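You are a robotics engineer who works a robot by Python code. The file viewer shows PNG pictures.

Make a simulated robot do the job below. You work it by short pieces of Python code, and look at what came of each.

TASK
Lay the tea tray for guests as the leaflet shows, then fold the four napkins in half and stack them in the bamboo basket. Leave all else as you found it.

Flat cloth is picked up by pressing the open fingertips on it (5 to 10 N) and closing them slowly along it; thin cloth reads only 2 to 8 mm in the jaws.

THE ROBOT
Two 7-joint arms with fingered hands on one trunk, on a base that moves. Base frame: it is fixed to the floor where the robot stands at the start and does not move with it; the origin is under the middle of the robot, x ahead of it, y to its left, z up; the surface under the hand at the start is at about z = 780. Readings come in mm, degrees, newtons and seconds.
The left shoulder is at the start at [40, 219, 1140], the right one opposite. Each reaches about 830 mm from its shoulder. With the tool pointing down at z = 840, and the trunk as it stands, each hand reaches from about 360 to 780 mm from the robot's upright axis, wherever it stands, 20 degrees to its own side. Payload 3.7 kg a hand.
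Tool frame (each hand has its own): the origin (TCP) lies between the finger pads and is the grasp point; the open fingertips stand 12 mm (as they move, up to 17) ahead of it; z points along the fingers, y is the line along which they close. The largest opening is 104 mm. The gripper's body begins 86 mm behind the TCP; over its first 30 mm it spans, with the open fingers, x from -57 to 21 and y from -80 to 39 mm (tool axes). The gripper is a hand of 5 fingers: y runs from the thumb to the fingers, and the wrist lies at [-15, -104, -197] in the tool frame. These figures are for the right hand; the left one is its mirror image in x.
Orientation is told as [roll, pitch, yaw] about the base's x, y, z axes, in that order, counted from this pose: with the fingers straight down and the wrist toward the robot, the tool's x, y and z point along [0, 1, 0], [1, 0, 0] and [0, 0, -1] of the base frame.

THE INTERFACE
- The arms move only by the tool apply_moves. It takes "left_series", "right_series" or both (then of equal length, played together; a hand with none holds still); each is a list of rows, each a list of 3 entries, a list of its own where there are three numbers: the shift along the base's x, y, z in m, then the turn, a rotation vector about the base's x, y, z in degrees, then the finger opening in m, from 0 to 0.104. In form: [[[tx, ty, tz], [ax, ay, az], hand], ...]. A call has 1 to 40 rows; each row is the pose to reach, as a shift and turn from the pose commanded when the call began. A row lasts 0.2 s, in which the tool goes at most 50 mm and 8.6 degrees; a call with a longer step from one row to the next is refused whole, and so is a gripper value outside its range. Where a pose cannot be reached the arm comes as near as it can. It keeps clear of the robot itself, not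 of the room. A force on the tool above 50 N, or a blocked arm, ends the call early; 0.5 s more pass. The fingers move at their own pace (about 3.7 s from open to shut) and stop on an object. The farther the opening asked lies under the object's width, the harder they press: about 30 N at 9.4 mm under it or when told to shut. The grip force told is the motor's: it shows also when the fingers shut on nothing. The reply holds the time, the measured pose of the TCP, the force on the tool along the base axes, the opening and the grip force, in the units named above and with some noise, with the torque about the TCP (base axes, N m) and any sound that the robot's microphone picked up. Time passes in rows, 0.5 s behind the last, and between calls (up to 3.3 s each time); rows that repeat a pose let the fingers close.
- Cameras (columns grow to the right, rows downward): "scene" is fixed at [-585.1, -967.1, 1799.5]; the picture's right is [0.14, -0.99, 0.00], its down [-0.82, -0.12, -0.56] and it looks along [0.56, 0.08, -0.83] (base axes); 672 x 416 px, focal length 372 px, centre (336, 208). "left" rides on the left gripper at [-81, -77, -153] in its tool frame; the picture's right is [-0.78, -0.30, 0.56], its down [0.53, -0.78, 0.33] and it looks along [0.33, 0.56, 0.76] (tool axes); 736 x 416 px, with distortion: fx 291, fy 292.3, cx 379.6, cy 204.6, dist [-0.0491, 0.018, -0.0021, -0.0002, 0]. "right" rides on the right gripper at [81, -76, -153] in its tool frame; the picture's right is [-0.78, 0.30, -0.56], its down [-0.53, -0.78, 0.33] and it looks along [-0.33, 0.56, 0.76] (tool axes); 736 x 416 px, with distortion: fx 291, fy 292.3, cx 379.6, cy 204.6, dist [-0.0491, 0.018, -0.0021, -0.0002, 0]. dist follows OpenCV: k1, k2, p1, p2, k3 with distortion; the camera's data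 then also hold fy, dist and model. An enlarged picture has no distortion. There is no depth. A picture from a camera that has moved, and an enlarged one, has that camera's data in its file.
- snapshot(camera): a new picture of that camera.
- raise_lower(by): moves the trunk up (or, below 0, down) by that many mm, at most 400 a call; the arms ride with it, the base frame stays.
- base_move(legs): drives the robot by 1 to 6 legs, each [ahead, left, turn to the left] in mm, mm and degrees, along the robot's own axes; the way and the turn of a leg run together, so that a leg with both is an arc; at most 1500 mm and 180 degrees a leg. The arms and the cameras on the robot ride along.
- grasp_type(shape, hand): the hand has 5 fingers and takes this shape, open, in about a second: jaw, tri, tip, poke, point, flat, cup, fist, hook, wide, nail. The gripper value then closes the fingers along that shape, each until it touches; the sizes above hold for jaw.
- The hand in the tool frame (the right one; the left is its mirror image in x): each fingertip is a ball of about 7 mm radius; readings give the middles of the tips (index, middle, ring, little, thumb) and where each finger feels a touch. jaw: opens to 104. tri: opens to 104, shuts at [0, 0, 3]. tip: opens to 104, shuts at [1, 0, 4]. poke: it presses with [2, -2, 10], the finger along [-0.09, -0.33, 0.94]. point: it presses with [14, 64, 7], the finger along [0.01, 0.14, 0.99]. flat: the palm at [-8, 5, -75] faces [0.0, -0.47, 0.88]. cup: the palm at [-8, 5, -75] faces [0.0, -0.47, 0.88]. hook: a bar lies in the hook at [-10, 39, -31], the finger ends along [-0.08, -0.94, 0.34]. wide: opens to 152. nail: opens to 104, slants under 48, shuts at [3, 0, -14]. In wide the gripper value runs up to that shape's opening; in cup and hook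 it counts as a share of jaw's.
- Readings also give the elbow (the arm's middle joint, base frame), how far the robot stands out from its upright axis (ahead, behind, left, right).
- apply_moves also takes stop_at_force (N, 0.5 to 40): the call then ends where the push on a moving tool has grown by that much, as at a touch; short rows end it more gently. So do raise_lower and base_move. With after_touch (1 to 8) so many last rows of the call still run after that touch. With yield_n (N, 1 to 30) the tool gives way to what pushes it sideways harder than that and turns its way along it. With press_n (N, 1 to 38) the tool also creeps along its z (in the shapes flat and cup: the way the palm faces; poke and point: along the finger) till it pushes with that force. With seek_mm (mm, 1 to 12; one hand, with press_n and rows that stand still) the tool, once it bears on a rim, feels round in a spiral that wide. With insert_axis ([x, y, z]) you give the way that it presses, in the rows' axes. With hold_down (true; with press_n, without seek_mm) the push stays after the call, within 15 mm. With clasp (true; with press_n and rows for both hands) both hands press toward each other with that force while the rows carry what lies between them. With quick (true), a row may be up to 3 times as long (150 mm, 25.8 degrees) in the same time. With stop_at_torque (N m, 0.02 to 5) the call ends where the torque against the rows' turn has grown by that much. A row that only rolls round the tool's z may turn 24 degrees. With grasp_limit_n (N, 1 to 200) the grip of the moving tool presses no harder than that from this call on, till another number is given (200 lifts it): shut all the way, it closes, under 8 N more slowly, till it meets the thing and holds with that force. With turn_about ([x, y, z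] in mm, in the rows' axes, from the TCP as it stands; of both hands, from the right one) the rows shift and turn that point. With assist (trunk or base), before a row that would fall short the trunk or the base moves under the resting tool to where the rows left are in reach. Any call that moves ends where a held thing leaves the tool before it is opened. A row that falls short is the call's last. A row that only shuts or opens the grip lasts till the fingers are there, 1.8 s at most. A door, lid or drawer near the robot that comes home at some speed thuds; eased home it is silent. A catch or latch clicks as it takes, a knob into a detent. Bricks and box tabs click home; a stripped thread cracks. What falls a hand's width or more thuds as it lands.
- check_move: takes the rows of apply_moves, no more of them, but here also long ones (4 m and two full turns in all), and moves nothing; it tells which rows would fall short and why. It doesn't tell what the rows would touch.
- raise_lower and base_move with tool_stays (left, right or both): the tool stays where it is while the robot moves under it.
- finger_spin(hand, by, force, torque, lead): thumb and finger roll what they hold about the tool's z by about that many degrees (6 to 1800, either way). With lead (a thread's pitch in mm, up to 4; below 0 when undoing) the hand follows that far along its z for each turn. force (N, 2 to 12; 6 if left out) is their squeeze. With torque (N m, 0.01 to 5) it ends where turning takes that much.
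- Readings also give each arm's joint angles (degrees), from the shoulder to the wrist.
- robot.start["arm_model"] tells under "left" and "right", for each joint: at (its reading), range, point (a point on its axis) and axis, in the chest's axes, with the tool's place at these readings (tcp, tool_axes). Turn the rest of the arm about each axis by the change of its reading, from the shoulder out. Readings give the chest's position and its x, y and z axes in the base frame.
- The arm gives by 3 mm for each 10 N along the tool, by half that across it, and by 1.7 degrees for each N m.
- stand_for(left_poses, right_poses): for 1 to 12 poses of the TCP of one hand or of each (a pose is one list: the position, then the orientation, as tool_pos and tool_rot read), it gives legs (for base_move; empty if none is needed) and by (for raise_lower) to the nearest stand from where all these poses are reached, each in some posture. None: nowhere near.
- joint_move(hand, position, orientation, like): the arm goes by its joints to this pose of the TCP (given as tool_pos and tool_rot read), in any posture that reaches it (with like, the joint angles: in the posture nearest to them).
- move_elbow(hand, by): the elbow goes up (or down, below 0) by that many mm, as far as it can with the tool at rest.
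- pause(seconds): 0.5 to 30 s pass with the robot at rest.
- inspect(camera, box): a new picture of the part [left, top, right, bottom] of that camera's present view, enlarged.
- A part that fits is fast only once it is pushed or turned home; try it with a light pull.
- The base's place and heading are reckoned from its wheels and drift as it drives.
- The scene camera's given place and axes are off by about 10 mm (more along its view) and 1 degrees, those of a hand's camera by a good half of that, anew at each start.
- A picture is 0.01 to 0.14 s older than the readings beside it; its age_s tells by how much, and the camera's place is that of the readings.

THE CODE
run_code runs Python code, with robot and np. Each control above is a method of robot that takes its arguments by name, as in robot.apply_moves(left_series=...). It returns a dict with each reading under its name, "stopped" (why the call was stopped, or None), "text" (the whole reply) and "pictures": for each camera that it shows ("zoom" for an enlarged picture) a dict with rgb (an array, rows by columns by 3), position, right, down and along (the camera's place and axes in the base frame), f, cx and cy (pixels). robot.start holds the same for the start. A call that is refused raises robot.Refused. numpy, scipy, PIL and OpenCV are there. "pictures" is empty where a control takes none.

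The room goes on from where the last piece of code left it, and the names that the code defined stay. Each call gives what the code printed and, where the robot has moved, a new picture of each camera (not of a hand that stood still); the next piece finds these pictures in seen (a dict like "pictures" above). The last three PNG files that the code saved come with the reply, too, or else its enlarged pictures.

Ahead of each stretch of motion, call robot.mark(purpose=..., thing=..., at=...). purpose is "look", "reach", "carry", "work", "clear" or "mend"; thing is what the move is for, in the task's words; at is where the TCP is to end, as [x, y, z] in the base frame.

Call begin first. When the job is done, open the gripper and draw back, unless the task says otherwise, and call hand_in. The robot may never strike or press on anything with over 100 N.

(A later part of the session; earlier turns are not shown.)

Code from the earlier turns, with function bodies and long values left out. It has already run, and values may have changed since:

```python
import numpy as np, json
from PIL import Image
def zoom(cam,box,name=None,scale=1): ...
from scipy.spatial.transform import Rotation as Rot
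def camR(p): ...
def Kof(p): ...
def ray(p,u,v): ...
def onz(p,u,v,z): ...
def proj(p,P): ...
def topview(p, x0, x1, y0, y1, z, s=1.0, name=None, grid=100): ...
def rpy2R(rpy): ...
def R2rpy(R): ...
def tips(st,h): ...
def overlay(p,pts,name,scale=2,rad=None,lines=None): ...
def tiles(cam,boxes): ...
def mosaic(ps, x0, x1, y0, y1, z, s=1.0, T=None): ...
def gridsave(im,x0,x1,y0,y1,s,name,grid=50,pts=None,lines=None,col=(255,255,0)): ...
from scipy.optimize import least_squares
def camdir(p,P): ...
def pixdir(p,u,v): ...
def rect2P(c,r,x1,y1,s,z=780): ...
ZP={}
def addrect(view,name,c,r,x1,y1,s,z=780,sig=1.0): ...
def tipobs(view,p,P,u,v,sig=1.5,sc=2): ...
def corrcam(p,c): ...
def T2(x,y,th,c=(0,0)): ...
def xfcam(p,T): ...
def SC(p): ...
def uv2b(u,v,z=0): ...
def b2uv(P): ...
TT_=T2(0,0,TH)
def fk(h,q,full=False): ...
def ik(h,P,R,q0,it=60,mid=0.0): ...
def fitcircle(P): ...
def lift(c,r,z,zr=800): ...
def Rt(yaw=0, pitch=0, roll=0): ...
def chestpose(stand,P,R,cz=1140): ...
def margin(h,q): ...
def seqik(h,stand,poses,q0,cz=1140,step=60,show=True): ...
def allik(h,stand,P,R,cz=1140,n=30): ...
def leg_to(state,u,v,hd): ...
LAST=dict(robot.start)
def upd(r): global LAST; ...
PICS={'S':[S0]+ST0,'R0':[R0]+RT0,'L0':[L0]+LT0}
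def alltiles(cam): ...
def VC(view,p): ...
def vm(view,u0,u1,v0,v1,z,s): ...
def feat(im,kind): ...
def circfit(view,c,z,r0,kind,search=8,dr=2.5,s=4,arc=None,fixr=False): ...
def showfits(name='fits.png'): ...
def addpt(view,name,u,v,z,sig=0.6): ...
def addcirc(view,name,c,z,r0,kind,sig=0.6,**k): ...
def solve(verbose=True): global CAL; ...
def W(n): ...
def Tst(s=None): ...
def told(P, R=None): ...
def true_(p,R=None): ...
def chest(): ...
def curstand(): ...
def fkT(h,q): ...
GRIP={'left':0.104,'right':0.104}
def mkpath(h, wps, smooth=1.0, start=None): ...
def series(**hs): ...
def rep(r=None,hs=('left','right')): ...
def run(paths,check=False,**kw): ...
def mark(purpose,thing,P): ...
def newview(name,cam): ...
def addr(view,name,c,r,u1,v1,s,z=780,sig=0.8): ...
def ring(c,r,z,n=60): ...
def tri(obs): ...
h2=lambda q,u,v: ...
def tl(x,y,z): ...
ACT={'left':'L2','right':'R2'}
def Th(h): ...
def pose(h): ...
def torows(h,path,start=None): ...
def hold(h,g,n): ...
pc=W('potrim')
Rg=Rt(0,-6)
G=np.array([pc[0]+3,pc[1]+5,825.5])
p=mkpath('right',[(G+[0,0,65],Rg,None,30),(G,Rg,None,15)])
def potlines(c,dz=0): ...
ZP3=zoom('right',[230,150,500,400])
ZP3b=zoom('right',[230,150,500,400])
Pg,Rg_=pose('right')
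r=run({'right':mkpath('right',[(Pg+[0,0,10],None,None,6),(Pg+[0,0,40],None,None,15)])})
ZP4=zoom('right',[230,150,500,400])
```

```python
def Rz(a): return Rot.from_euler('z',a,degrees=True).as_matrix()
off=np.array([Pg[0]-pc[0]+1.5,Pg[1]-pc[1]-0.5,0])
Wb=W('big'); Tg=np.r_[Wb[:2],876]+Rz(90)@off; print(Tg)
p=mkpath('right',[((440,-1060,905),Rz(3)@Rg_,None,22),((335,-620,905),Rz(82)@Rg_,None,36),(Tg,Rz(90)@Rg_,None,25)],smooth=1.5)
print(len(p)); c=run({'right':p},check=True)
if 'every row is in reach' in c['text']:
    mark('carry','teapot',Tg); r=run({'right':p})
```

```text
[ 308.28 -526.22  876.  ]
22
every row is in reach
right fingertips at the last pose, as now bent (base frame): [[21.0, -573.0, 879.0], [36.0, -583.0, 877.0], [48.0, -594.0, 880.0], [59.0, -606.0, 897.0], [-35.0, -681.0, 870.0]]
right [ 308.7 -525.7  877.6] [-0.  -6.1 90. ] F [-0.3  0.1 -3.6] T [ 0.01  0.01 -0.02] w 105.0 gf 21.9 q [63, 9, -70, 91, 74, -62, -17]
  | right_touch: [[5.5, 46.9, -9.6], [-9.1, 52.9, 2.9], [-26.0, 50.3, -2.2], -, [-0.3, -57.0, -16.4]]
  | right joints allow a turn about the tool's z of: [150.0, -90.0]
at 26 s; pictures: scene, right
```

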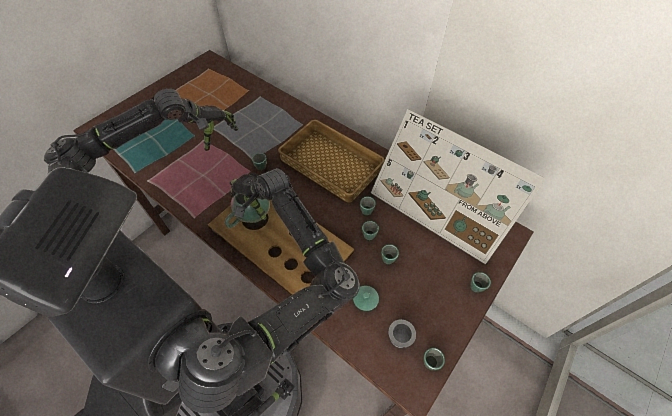

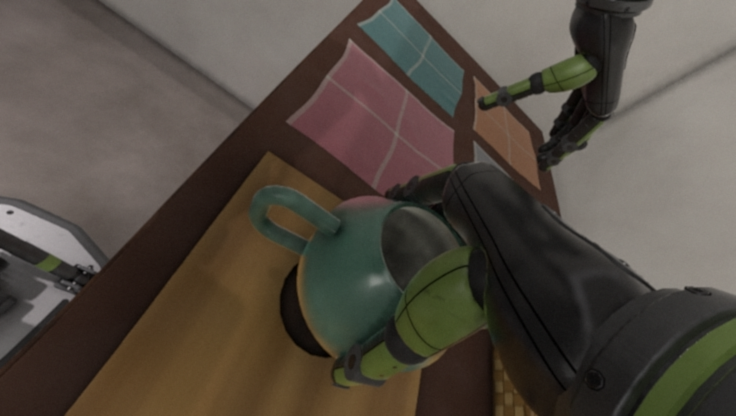

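```python
newview('R4','right'); 
ZP5=zoom('right',[230,150,500,400]); ZS5=zoom('scene',[210,165,300,240]); ZL5=zoom('left',[500,200,736,416])
PICS['S4']=[ZS5]
Image.fromarray(ZL5['rgb']).save('z3.png')
overlay(VC('R4',ZP5),None,'z1.png',2,lines=potlines(Wb,50)+[ring(Wb,42.5,Wb[2])])
overlay(SC(ZS5),None,'z2.png',2,lines=potlines(Wb,50)+[ring(Wb,42.5,Wb[2])])
```

```text
at 26 s; pictures: z3.png, z1.png, z2.png
```

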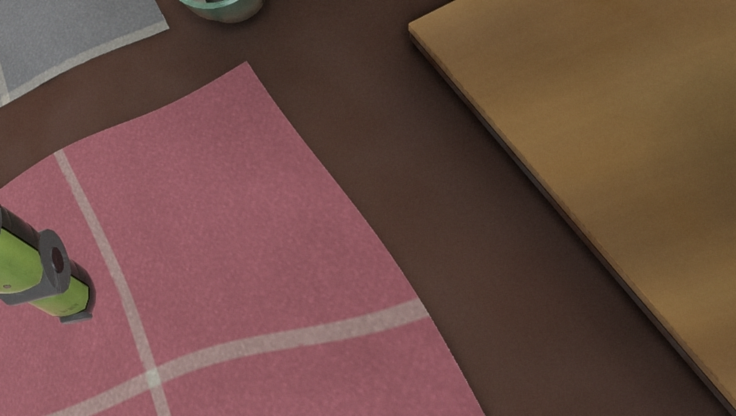

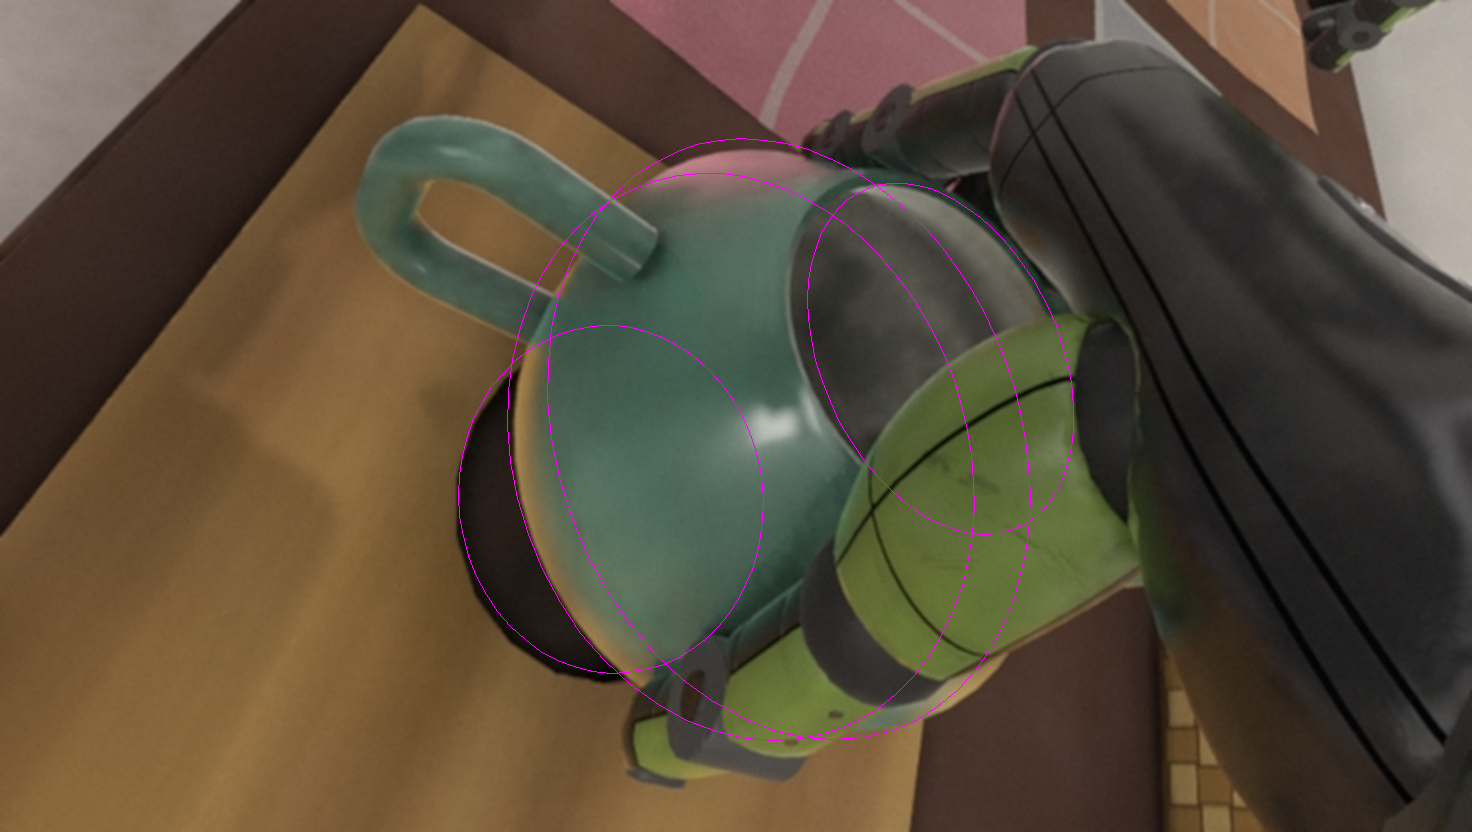

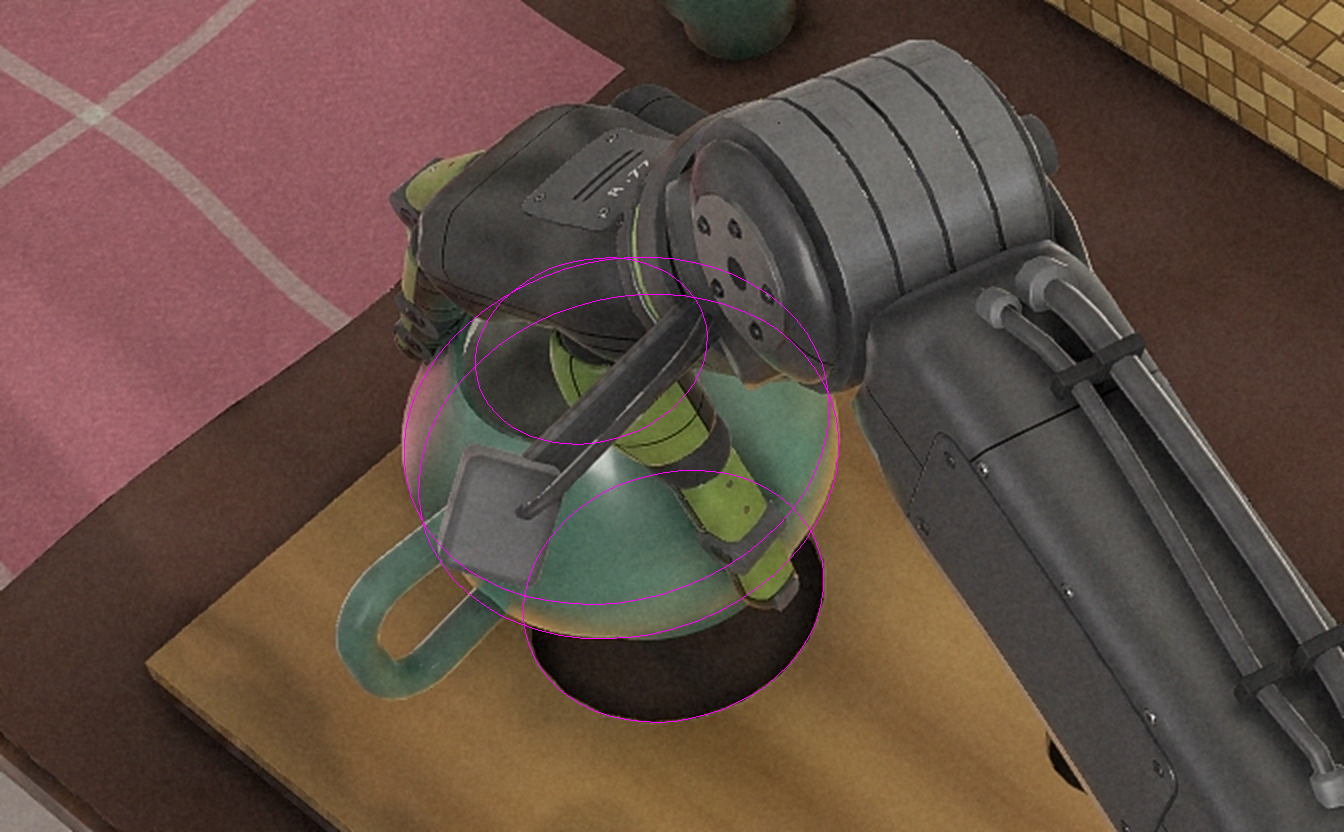

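```python
PROF=np.array([(0,38),(12,42),(30,54.5),(39,56.6),(56,56.6),(60,55.2),(91,33)])
def rayT(q,u,v,sc=2):
    o,d=ray(q,(u+.5)/sc-.5,(v+.5)/sc-.5); return b2uv(o),b2uv(d)
qR=VC('R4',ZP5); qS=SC(ZS5)
rimR=[(790,300),(795,250),(815,210),(850,188),(880,186),(930,205),(980,245),(1020,290),(1040,320),(800,360),(825,420),(860,463)]
belR=[(655,178),(720,152),(780,151),(530,345),(517,420),(522,500),(555,590),(600,650),(640,682)]
rimS=[(463,370),(472,335),(475,400),(500,425),(525,437)]
belS=[(403,430),(415,385),(415,490),(510,622),(600,638),(690,630),(820,510),(838,440),(828,395)]
holeR=[(457,520),(465,450),(490,400),(470,585),(510,640),(560,672),(605,682)]
def respot(x):
    c=x[:3]; R=Rot.from_rotvec(np.radians([x[3],x[4],0])).as_matrix(); r=[]
    for q,rim,bel,sh in((qR,rimR,belR,x[5:8]),(qS,rimS,belS,np.zeros(3))):
        for u,v in rim:
            o,d=rayT(q,u,v); o=R.T@(o+sh-c);d=R.T@d; P=o+d*(91-o[2])/d[2]; r.append(np.hypot(*P[:2])-30)
        for u,v in bel:
            o,d=rayT(q,u,v); o=R.T@(o+sh-c);d=R.T@d; hs=np.linspace(0,91,183); P=o+d*((hs-o[2])/d[2])[:,None]; r.append(np.min(np.hypot(P[:,0],P[:,1])-np.interp(hs,*PROF.T)))
    for u,v in holeR:
        o,d=rayT(qR,u,v); o=o+x[5:8]; P=o+d*(Wb[2]-o[2])/d[2]; r.append(np.hypot(*(P[:2]-Wb[:2]))-42.5)
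    return np.r_[r,x[5:8]/4]
s=least_squares(respot,np.r_[Wb[:2],830,0,0,0,0,0],loss='soft_l1'); print(s.x,np.std(s.fun),Wb)
Rp=Rot.from_rotvec(np.radians([s.x[3],s.x[4],0])).as_matrix()
print('handle outer',tri([h2(qS,362,650),h2(qR,388,195)]),'axis there',s.x[:3]+Rp@[0,0,52])
```

```text
[ 317.66 -527.4   826.62   -1.06   -3.56   -1.16    1.4     3.71] 0.7171653493266164 [ 311.88 -531.78  802.12]
handle outer [ 223.16 -533.26  881.59] axis there [ 314.43 -526.44  878.51]
at 26 s; pictures: none, as the robot has not moved
```

```python
P,R=pose('right'); foot=np.array([316.5,-528.7,827.]); dR=Rot.from_rotvec(np.radians([1.0,3.5,-2])).as_matrix()
def tcp_for(z): return np.r_[Wb[:2],z]+dR@(P-foot)
mark('carry','teapot',tcp_for(788))
p=mkpath('right',[(tcp_for(810),dR@R,None,7),(tcp_for(779),None,None,4)],smooth=0.5)
r=run({'right':p},stop_at_force=5); print('foot z',(pose('right')[0]-dR@(P-foot)))
```

```text
STOPPED: stopped in row 11 (right hand): the force on the tool changed by as much as was asked; the commanded pose now lies on the row's line, as far along as the tool got
right [ 308.  -529.9  841.8] [ 3.4 -6.9 87.8] F [ 0.1  0.1 -1.8] T [0.02 0.09 0.  ] w 105.0 gf 21.6 q [59, 10, -71, 88, 75, -60, -19]
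  | right_touch: [[5.6, 46.7, -9.8], [-8.5, 53.5, 2.3], [-25.9, 50.0, -2.0], -, [1.5, -56.7, -15.7]]
  | right joints allow a turn about the tool's z of: [110.0, -80.0]
  | stopped in row 11 (right hand): the force on the tool changed by as much as was asked; the commanded pose now lies on the row's line, as far along as the tool got
foot z [ 312.55 -532.2   790.77]
at 29 s; pictures: scene, right
```

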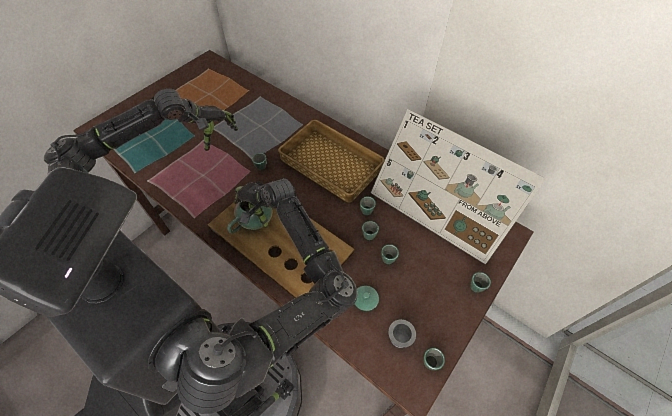

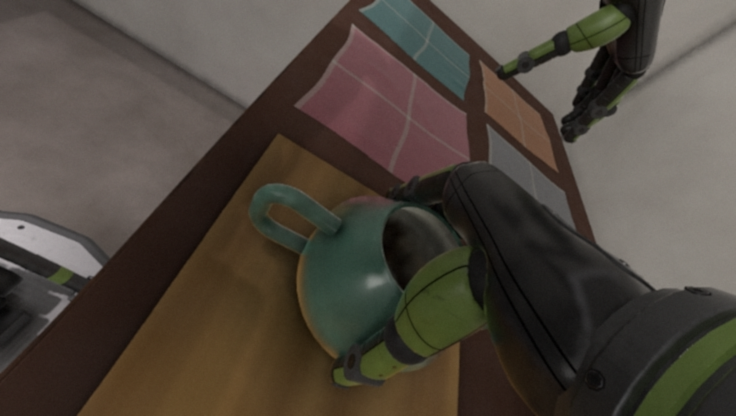

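```python
P,R=pose('right')
mark('clear','teapot',P+[0,0,85])
r=upd(robot.apply_moves(right_series=hold('right',138,1))); rep(r,['right'])
ZS6=zoom('scene',[210,170,300,245]); overlay(SC(ZS6),None,'z2.png',2,lines=potlines(Wb,10)+[ring(Wb,42.5,Wb[2])])
```

```text
right [ 307.2 -529.9  841.5] [ 3.2 -6.8 87.9] F [-0.4  0.   0.2] T [-0.02 -0.03 -0.04] w 138.8 gf 0.1 q [59, 10, -71, 89, 75, -60, -19]
  | left_mean force: [0.08, -0.07, -0.32]
  | right_mean force: [-0.08, 0.06, -0.33]
  | right joints allow a turn about the tool's z of: [110.0, -80.0]
at 30 s; pictures: scene, right, z2.png
```

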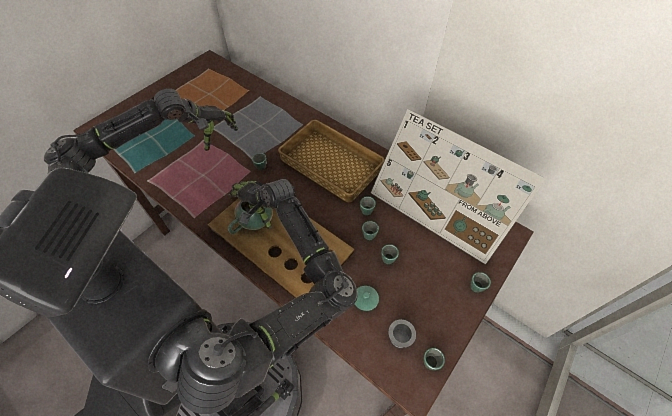

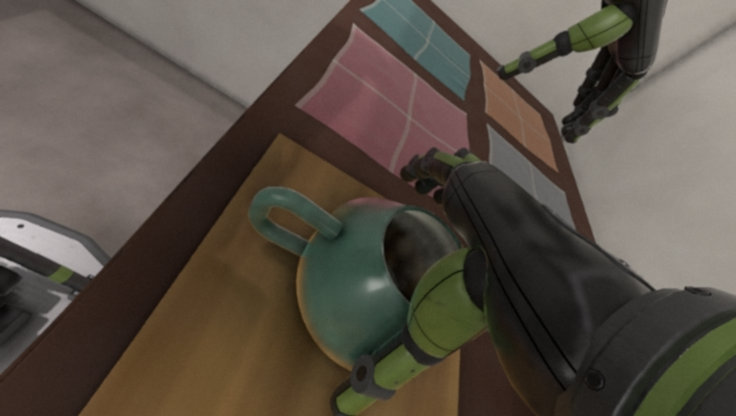

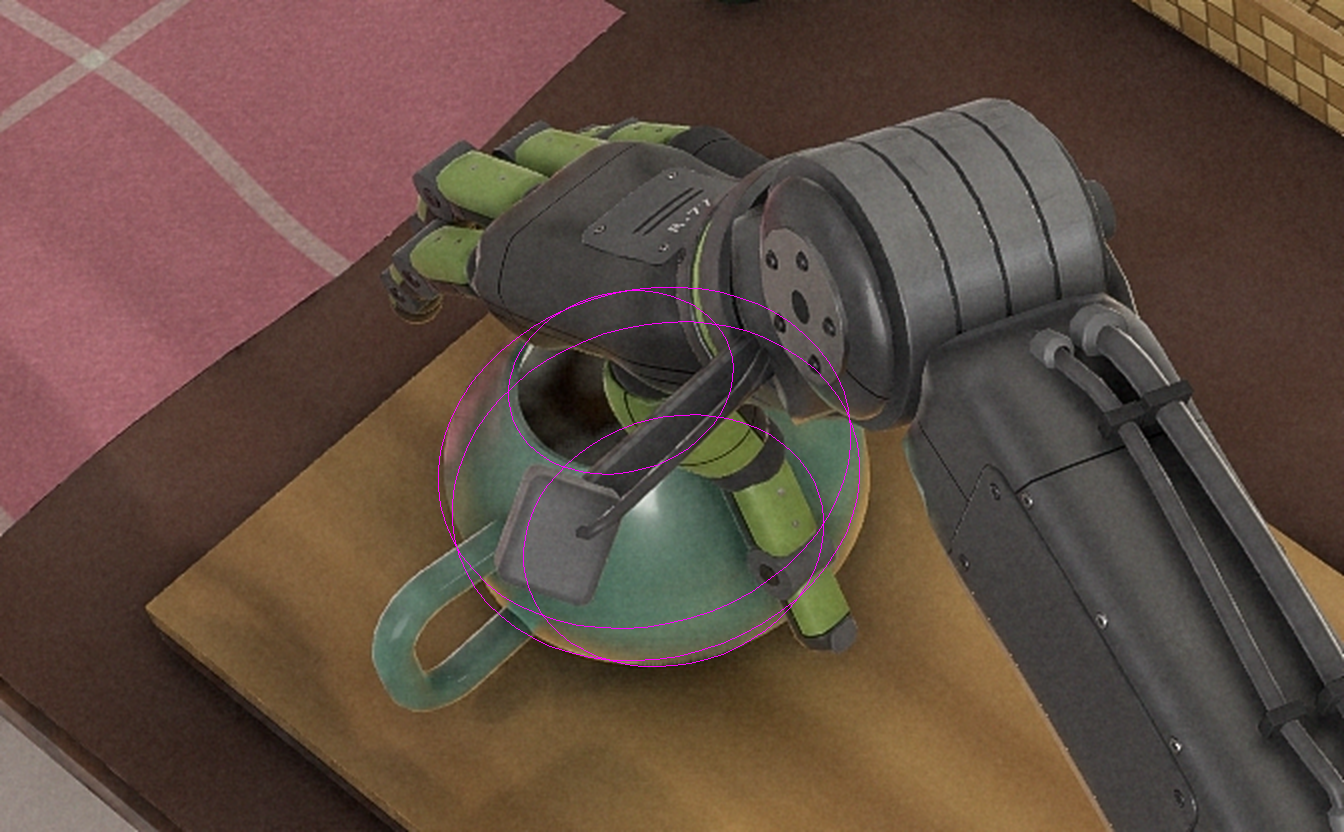

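```python
S_=W('str'); pre=np.array([S_[0],S_[1]+4,875])
p=mkpath('right',[(P+[0,0,85],Rt(85),None,22),((300,-950,925),Rt(25),None,44),(pre,Rt(10),None,35)],smooth=1.5)
print(len(p)); c=run({'right':p},check=True)
if 'every row is in reach' in c['text']:
    mark('reach','strainer',pre); r=run({'right':p})
    r=upd(robot.grasp_type(shape='tri',hand='right')); GRIP['right']=.104; print(LAST['right_fingertips'])
```

```text
21
every row is in reach
right fingertips at the last pose, as now bent (base frame): [[-228.0, -1122.0, 882.0], [-234.0, -1138.0, 881.0], [-241.0, -1154.0, 884.0], [-250.0, -1168.0, 905.0], [-373.0, -1073.0, 882.0]]
right [  295.9 -1086.4   874.8] [ 0.1 -0.2  9.8] F [-0.1  0.1  0.2] T [-0.02  0.03 -0.02] w 138.4 gf 0.0 q [43, 98, -61, 119, 72, -36, 22]
  | right joints allow a turn about the tool's z of: [140.0, -190.0]
[[7.9, 55.8, 4.7], [-8.6, 59.3, 4.4], [-25.1, -7.4, -51.2], [-37.6, -8.7, -56.3], [2.3, -59.9, 1.3]]
at 37 s; pictures: scene, right
```

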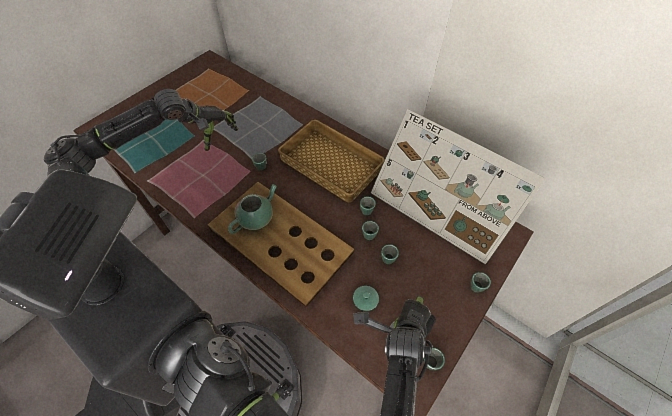

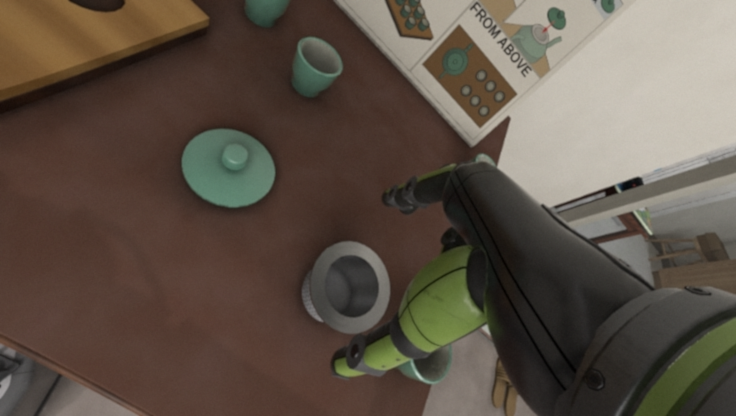

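```python
newview('R5','right'); newview('S5','scene')
addcirc('R5','cupC',W('cupC')[:2],W('cupC')[2],21.7,'green_in',search=6,dr=1.5)
addcirc('R5','lid',W('lid')[:2],W('lid')[2],36.5,'green_out',search=6)
addcirc('R5','str',W('str')[:2],W('str')[2],35.6,'bright',search=6)
addcirc('S5','potrim2',Wb[:2],881,30,'green_in',search=4,dr=1); ZP['potrim2']=(101.5,1.5)
showfits(); solve()
for n in ('cupC','lid','str','potrim2','big'): print(n,W(n))
ZR5=zoom('right',[160,110,450,350],'z1.png',2)
ZS7=zoom('scene',[215,170,305,245]); overlay(SC(ZS7),None,'z2.png',2,lines=potlines(W('big'),10)+[[uv2b(W('big')[0]+a,W('big')[1],z) for a in(-100,100)] for z in (842,878)])
```

```text
cost 14.8 n 374
scene [-0.57 -1.15  5.92 -0.16 -0.38 -0.39]
right [ 1.31 -5.64 -7.57  0.4  -0.36  0.33]
left [ -0.24  -5.25 -10.48   0.14   0.07  -0.41]
tz 779.5447832464612
st {0: array([0., 0., 0.]), 1: array([6.06, 9.85, 0.85])}
  L0 [-0.22 -1.52  0.18 -0.04  0.04  0.04]
  R1 [-0.79 -0.1  -0.83 -0.    0.05 -0.  ]
  L1 [-2.49 -3.28  0.14 -0.08 -0.03 -0.04]
  R2 [-0.16  0.    0.94  0.   -0.01  0.08]
  L2 [ 1.75  0.76 -0.3   0.04 -0.    0.03]
  R3 [ 0.96  0.93  0.71  0.02 -0.01 -0.  ]
  R4 [ 0.  0.  0.  0. -0. -0.]
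  R5 [ 0.33  0.35  0.61  0.01 -0.04 -0.01]
big []
cupC [ 467.53 -936.14  825.16]
lid [ 323.57 -956.89  790.4 ]
str [  293.19 -1090.92   829.78]
potrim2 [ 314.9  -532.09  881.04]
big [ 311.72 -531.71  801.8 ]
at 37 s; pictures: fits.png, z1.png, z2.png
```

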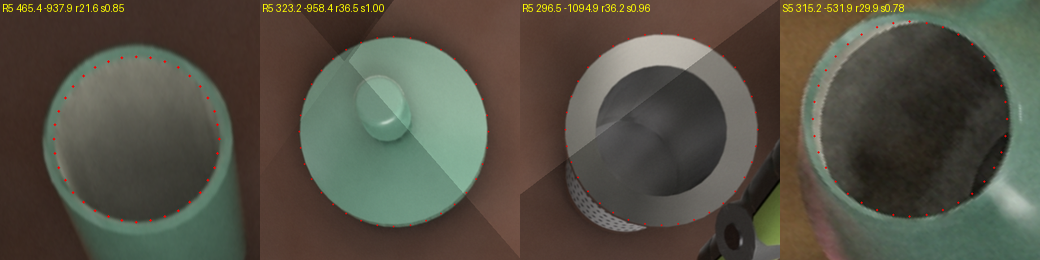

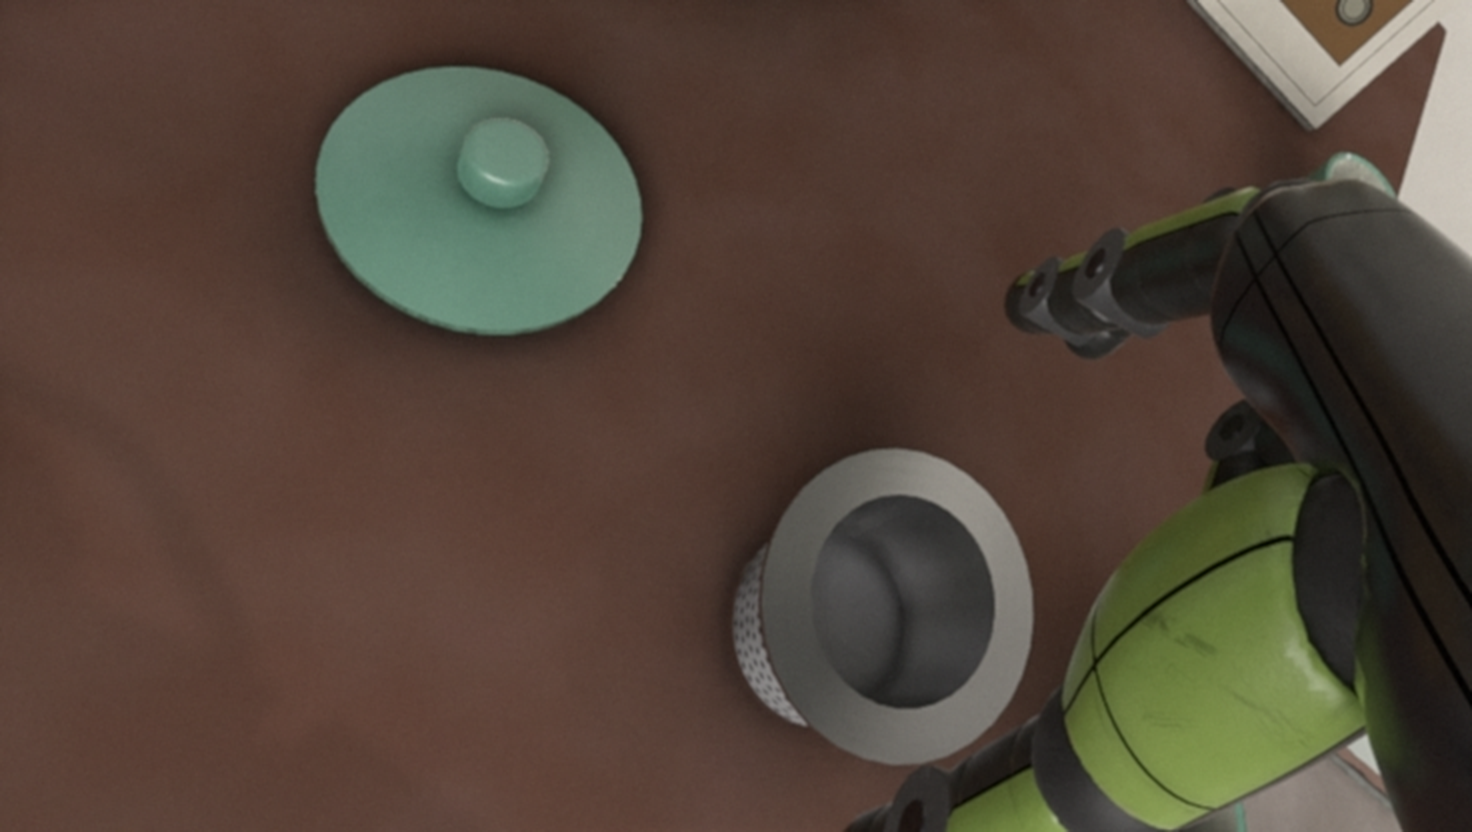

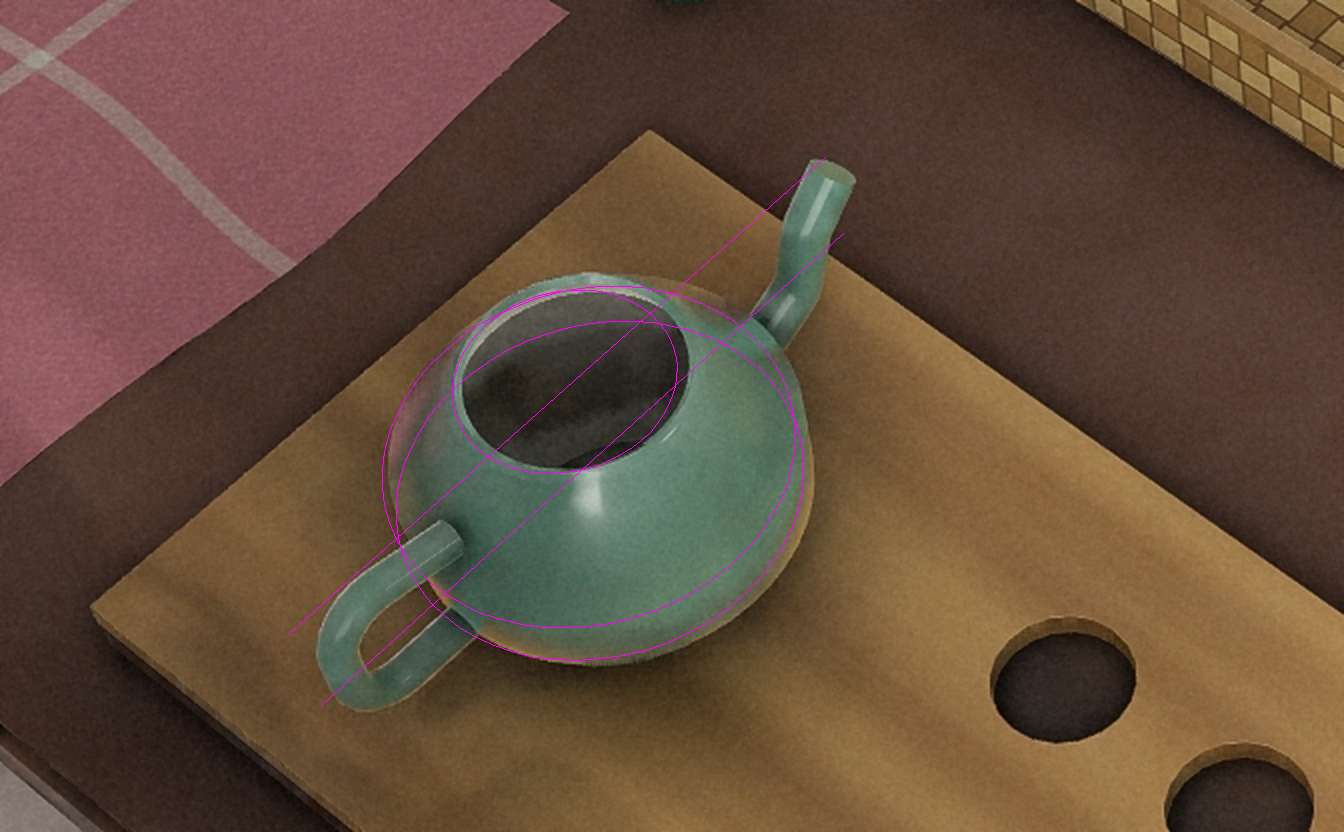

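```python
ACT['right']='R5'; S_=W('str'); G=np.array([S_[0],S_[1],829.0])
mark('reach','strainer',G)
r=run({'right':mkpath('right',[(G+[0,0,20],Rt(10),86,16),(G,Rt(10),86,10)])})
ZR6=zoom('right',[260,150,500,400]); newview('R6','right')
addcirc('R6','lid',W('lid')[:2],W('lid')[2],36.5,'green_out',search=4); circfit('R6',S_[:2],S_[2],35.3,'bright',search=4,dr=1,arc=(0,200)); showfits()
Pt,Rr=pose('right'); q=xfcam(corrcam(ZR6,CAL['right']),Th('right'))
overlay(q,[uv2b(*(Pt+Rr@t)) for t in LAST['right_fingertips']],'z1.png',2,7,[ring(S_,35.3,S_[2])]); print(LAST['right_fingertips'])
```

```text
right [  293.7 -1090.5   829.1] [ 0.1 -0.2  9.7] F [-0.3  0.1  0. ] T [-0.01 -0.02 -0.02] w 88.0 gf 12.3 q [39, 95, -66, 116, 65, -30, 26]
  | right joints allow a turn about the tool's z of: [140.0, 0.0]
[[8.2, 48.9, 5.6], [-8.7, 47.5, 3.2], [-25.6, -6.6, -56.4], [-35.5, -8.6, -61.5], [-0.1, -46.3, 4.8]]
at 38 s; pictures: scene, right, fits.png, z1.png
```

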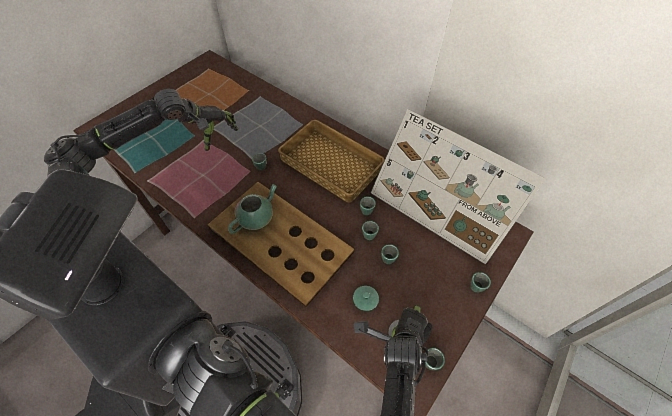

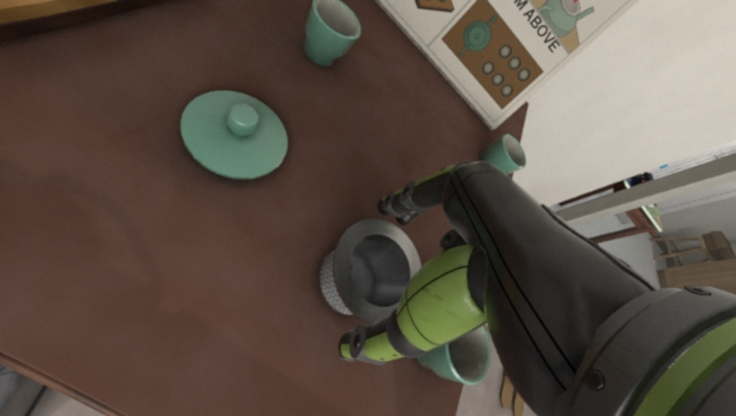

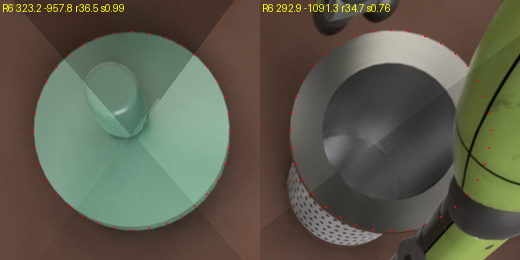

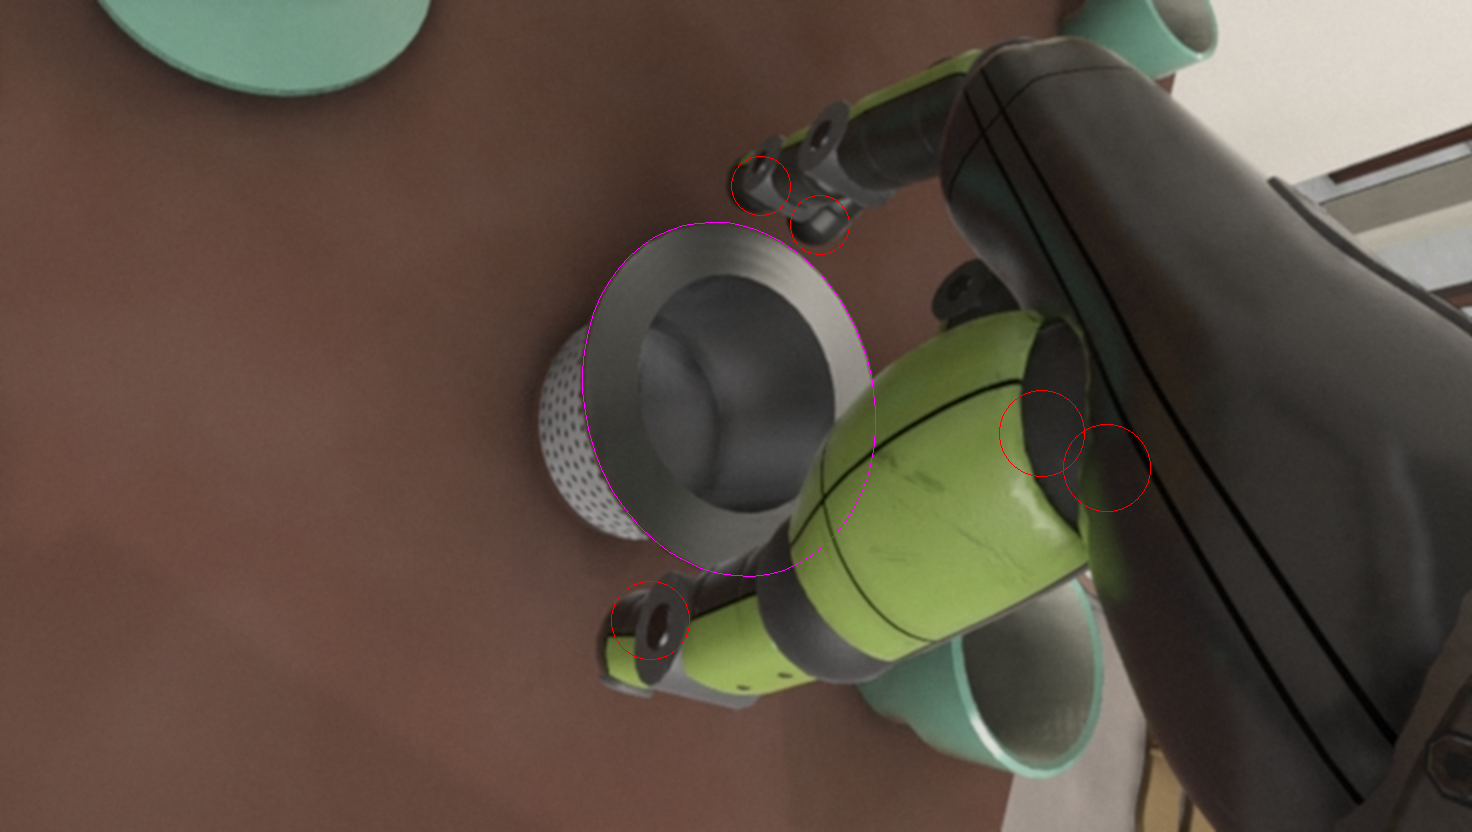

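```python
r=upd(robot.apply_moves(right_series=hold('right',58,2),grasp_limit_n=12)); rep(r,['right']); print(LAST['right_fingertips'])
ZR7=zoom('right',[260,150,500,400],'z1.png',1)
```

```text
right [  293.  -1090.5   828.9] [ 0.1 -0.2  9.7] F [-0.4  0.   0.1] T [-0.   -0.01 -0.02] w 54.0 gf 6.7 q [39, 96, -66, 116, 65, -29, 26]
  | left_mean force: [-0.13, -0.19, -0.16]
  | right_mean force: [-0.07, 0.19, 0.15]
  | right_touch: [-, [-7.6, 30.4, 0.1], -, -, [0.4, -24.3, -0.3]]
  | right joints allow a turn about the tool's z of: [140.0, 0.0]
[[7.8, 38.5, 5.2], [-9.3, 31.9, 3.5], [-25.8, -6.6, -61.6], [-36.8, -7.8, -66.1], [0.8, -28.1, 2.5]]
at 39 s; pictures: scene, right, z1.png
```

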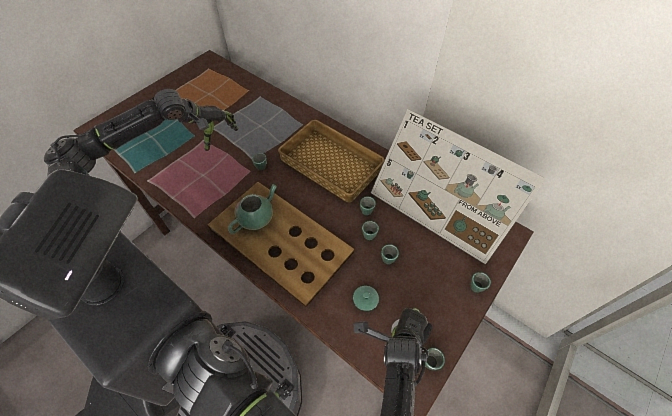

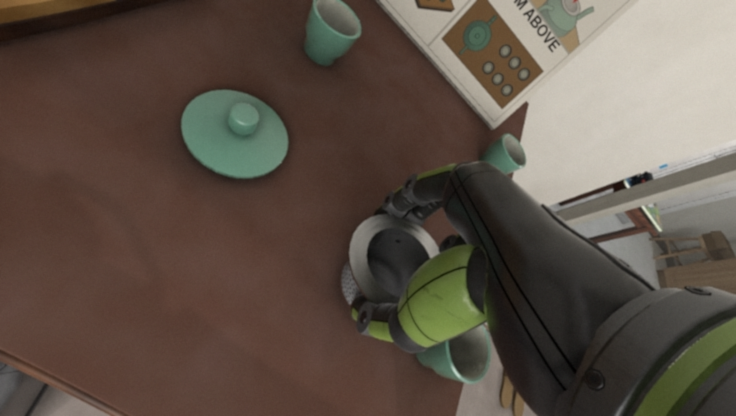

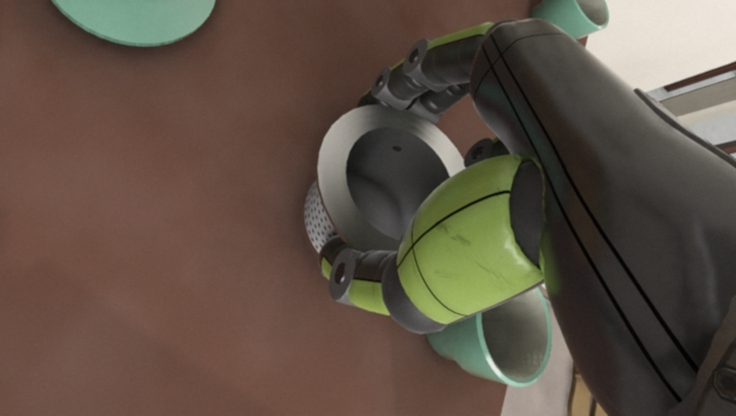

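```python
ZR7=zoom('right',[325,195,475,345],'z1.png',2); ZS8=zoom('scene',[360,300,450,375],'z2.png',2)
qa=xfcam(corrcam(ZR7,CAL['right']),Th('right'))
overlay(qa,[uv2b(*(pose('right')[0]+pose('right')[1]@t)) for t in LAST['right_fingertips']],'z1.png',2,7,[ring(S_,35.3,S_[2]),ring(S_,23.5,S_[2]),ring(S_,27,780)])
```

```text
at 39 s; pictures: z2.png, z1.png
```

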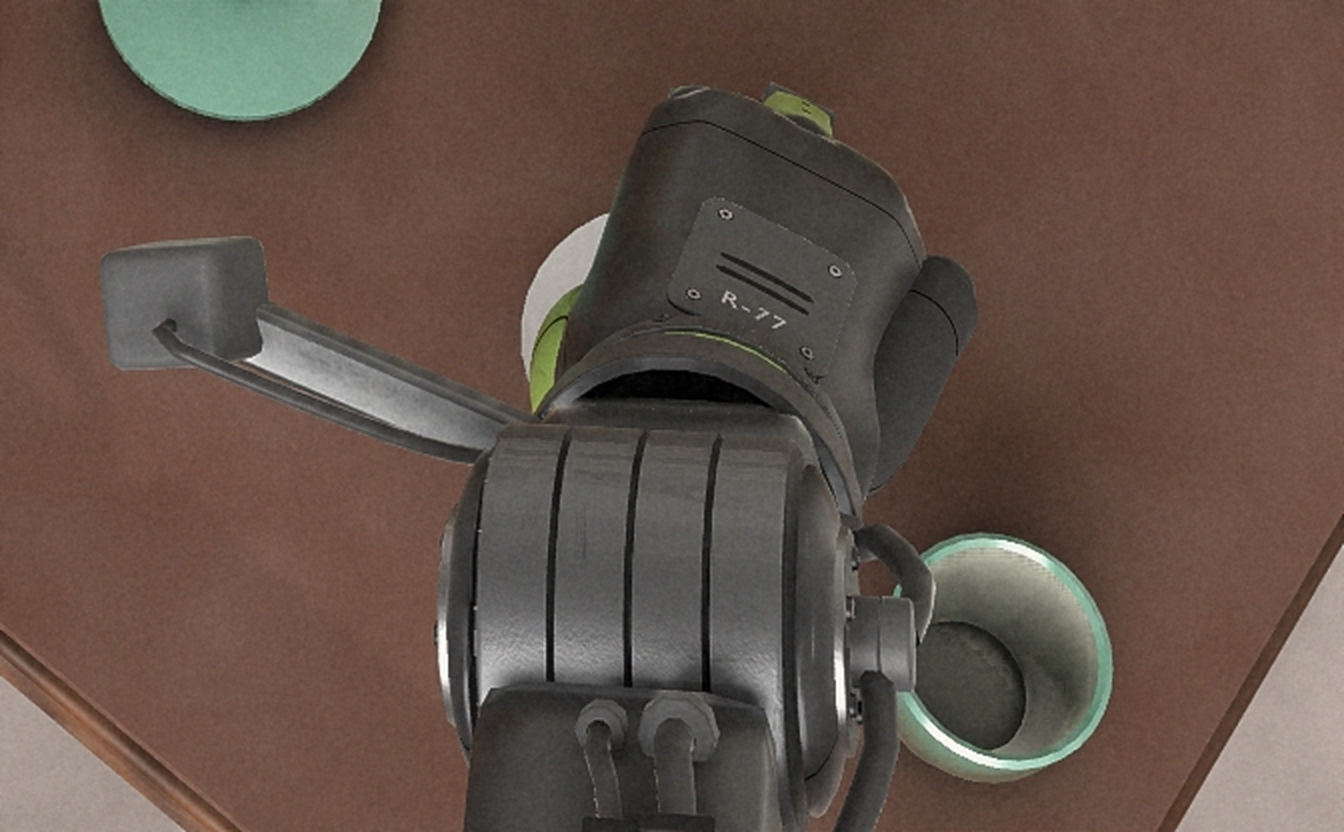

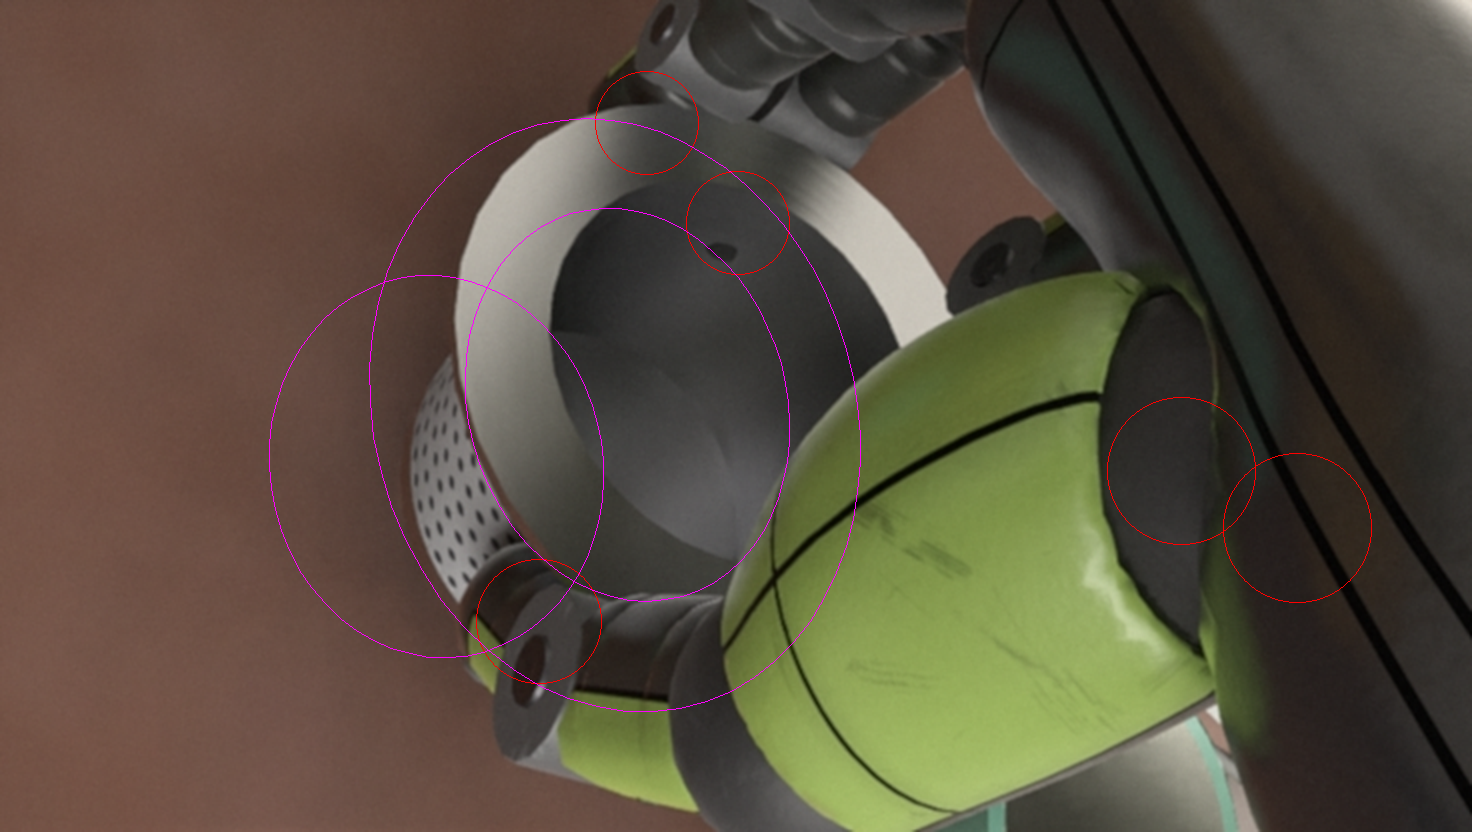

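```python
def fitdisc(sets,x0,extra=None):
    def res(x):
        c=x[:3]; R=Rot.from_rotvec(np.radians([x[3],x[4],0])).as_matrix(); r=[]
        for q,pts,rad,h in sets:
            for u,v in pts:
                o,d=rayT(q,u,v); o=R.T@(o-c); d=R.T@d; P=o+d*(h-o[2])/d[2]; r.append(np.hypot(*P[:2])-rad)
        return np.r_[r,x[3:5]/15]
    s=least_squares(res,np.r_[x0,0,0],loss='soft_l1'); print(s.x,'rms',np.std(s.fun).round(2)); return s.x
out=[(600,112),(540,142),(490,190),(462,260),(455,330),(465,410),(490,480),(530,540),(860,175),(910,235),(945,290)]
inn=[(690,181),(640,190),(590,222),(560,270),(552,330),(565,400),(600,465),(660,525),(730,560),(800,215),(850,268),(898,345)]
scn=[(605,214),(560,238),(530,280),(521,330),(527,380)]
x=fitdisc([(qa,out,35.2,0),(qa,inn,23.8,0)],S_)
x=fitdisc([(qa,out,35.2,0),(qa,inn,23.8,0),(SC(ZS8),scn,35.2,0)],S_)
def ring3(x,r,h=0):
    R=Rot.from_rotvec(np.radians([x[3],x[4],0])).as_matrix(); a=np.linspace(0,2*np.pi,60)
    return np.array([uv2b(*(x[:3]+R@[r*np.cos(t),r*np.sin(t),h])) for t in a])
overlay(qa,None,'z1.png',2,lines=[ring3(x,35.2),ring3(x,23.8),ring3(x,27,-50),ring3(x,27,-25)])
q6=xfcam(corrcam(ZR6,CAL['right']),Th('right'))
overlay(q6,None,'z2.png',2,lines=[ring(S_,35.2,S_[2]),ring(S_,23.8,S_[2]),ring(S_,27,780),ring(S_,27,786)])
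print(pose('right')[0])
```

```text
[  299.26 -1095.18   840.84   -11.72     3.38] rms 0.33
[  297.96 -1094.45   842.93   -11.56     4.61] rms 0.35
[  292.99 -1090.49   828.89]
at 39 s; pictures: z1.png, z2.png
```

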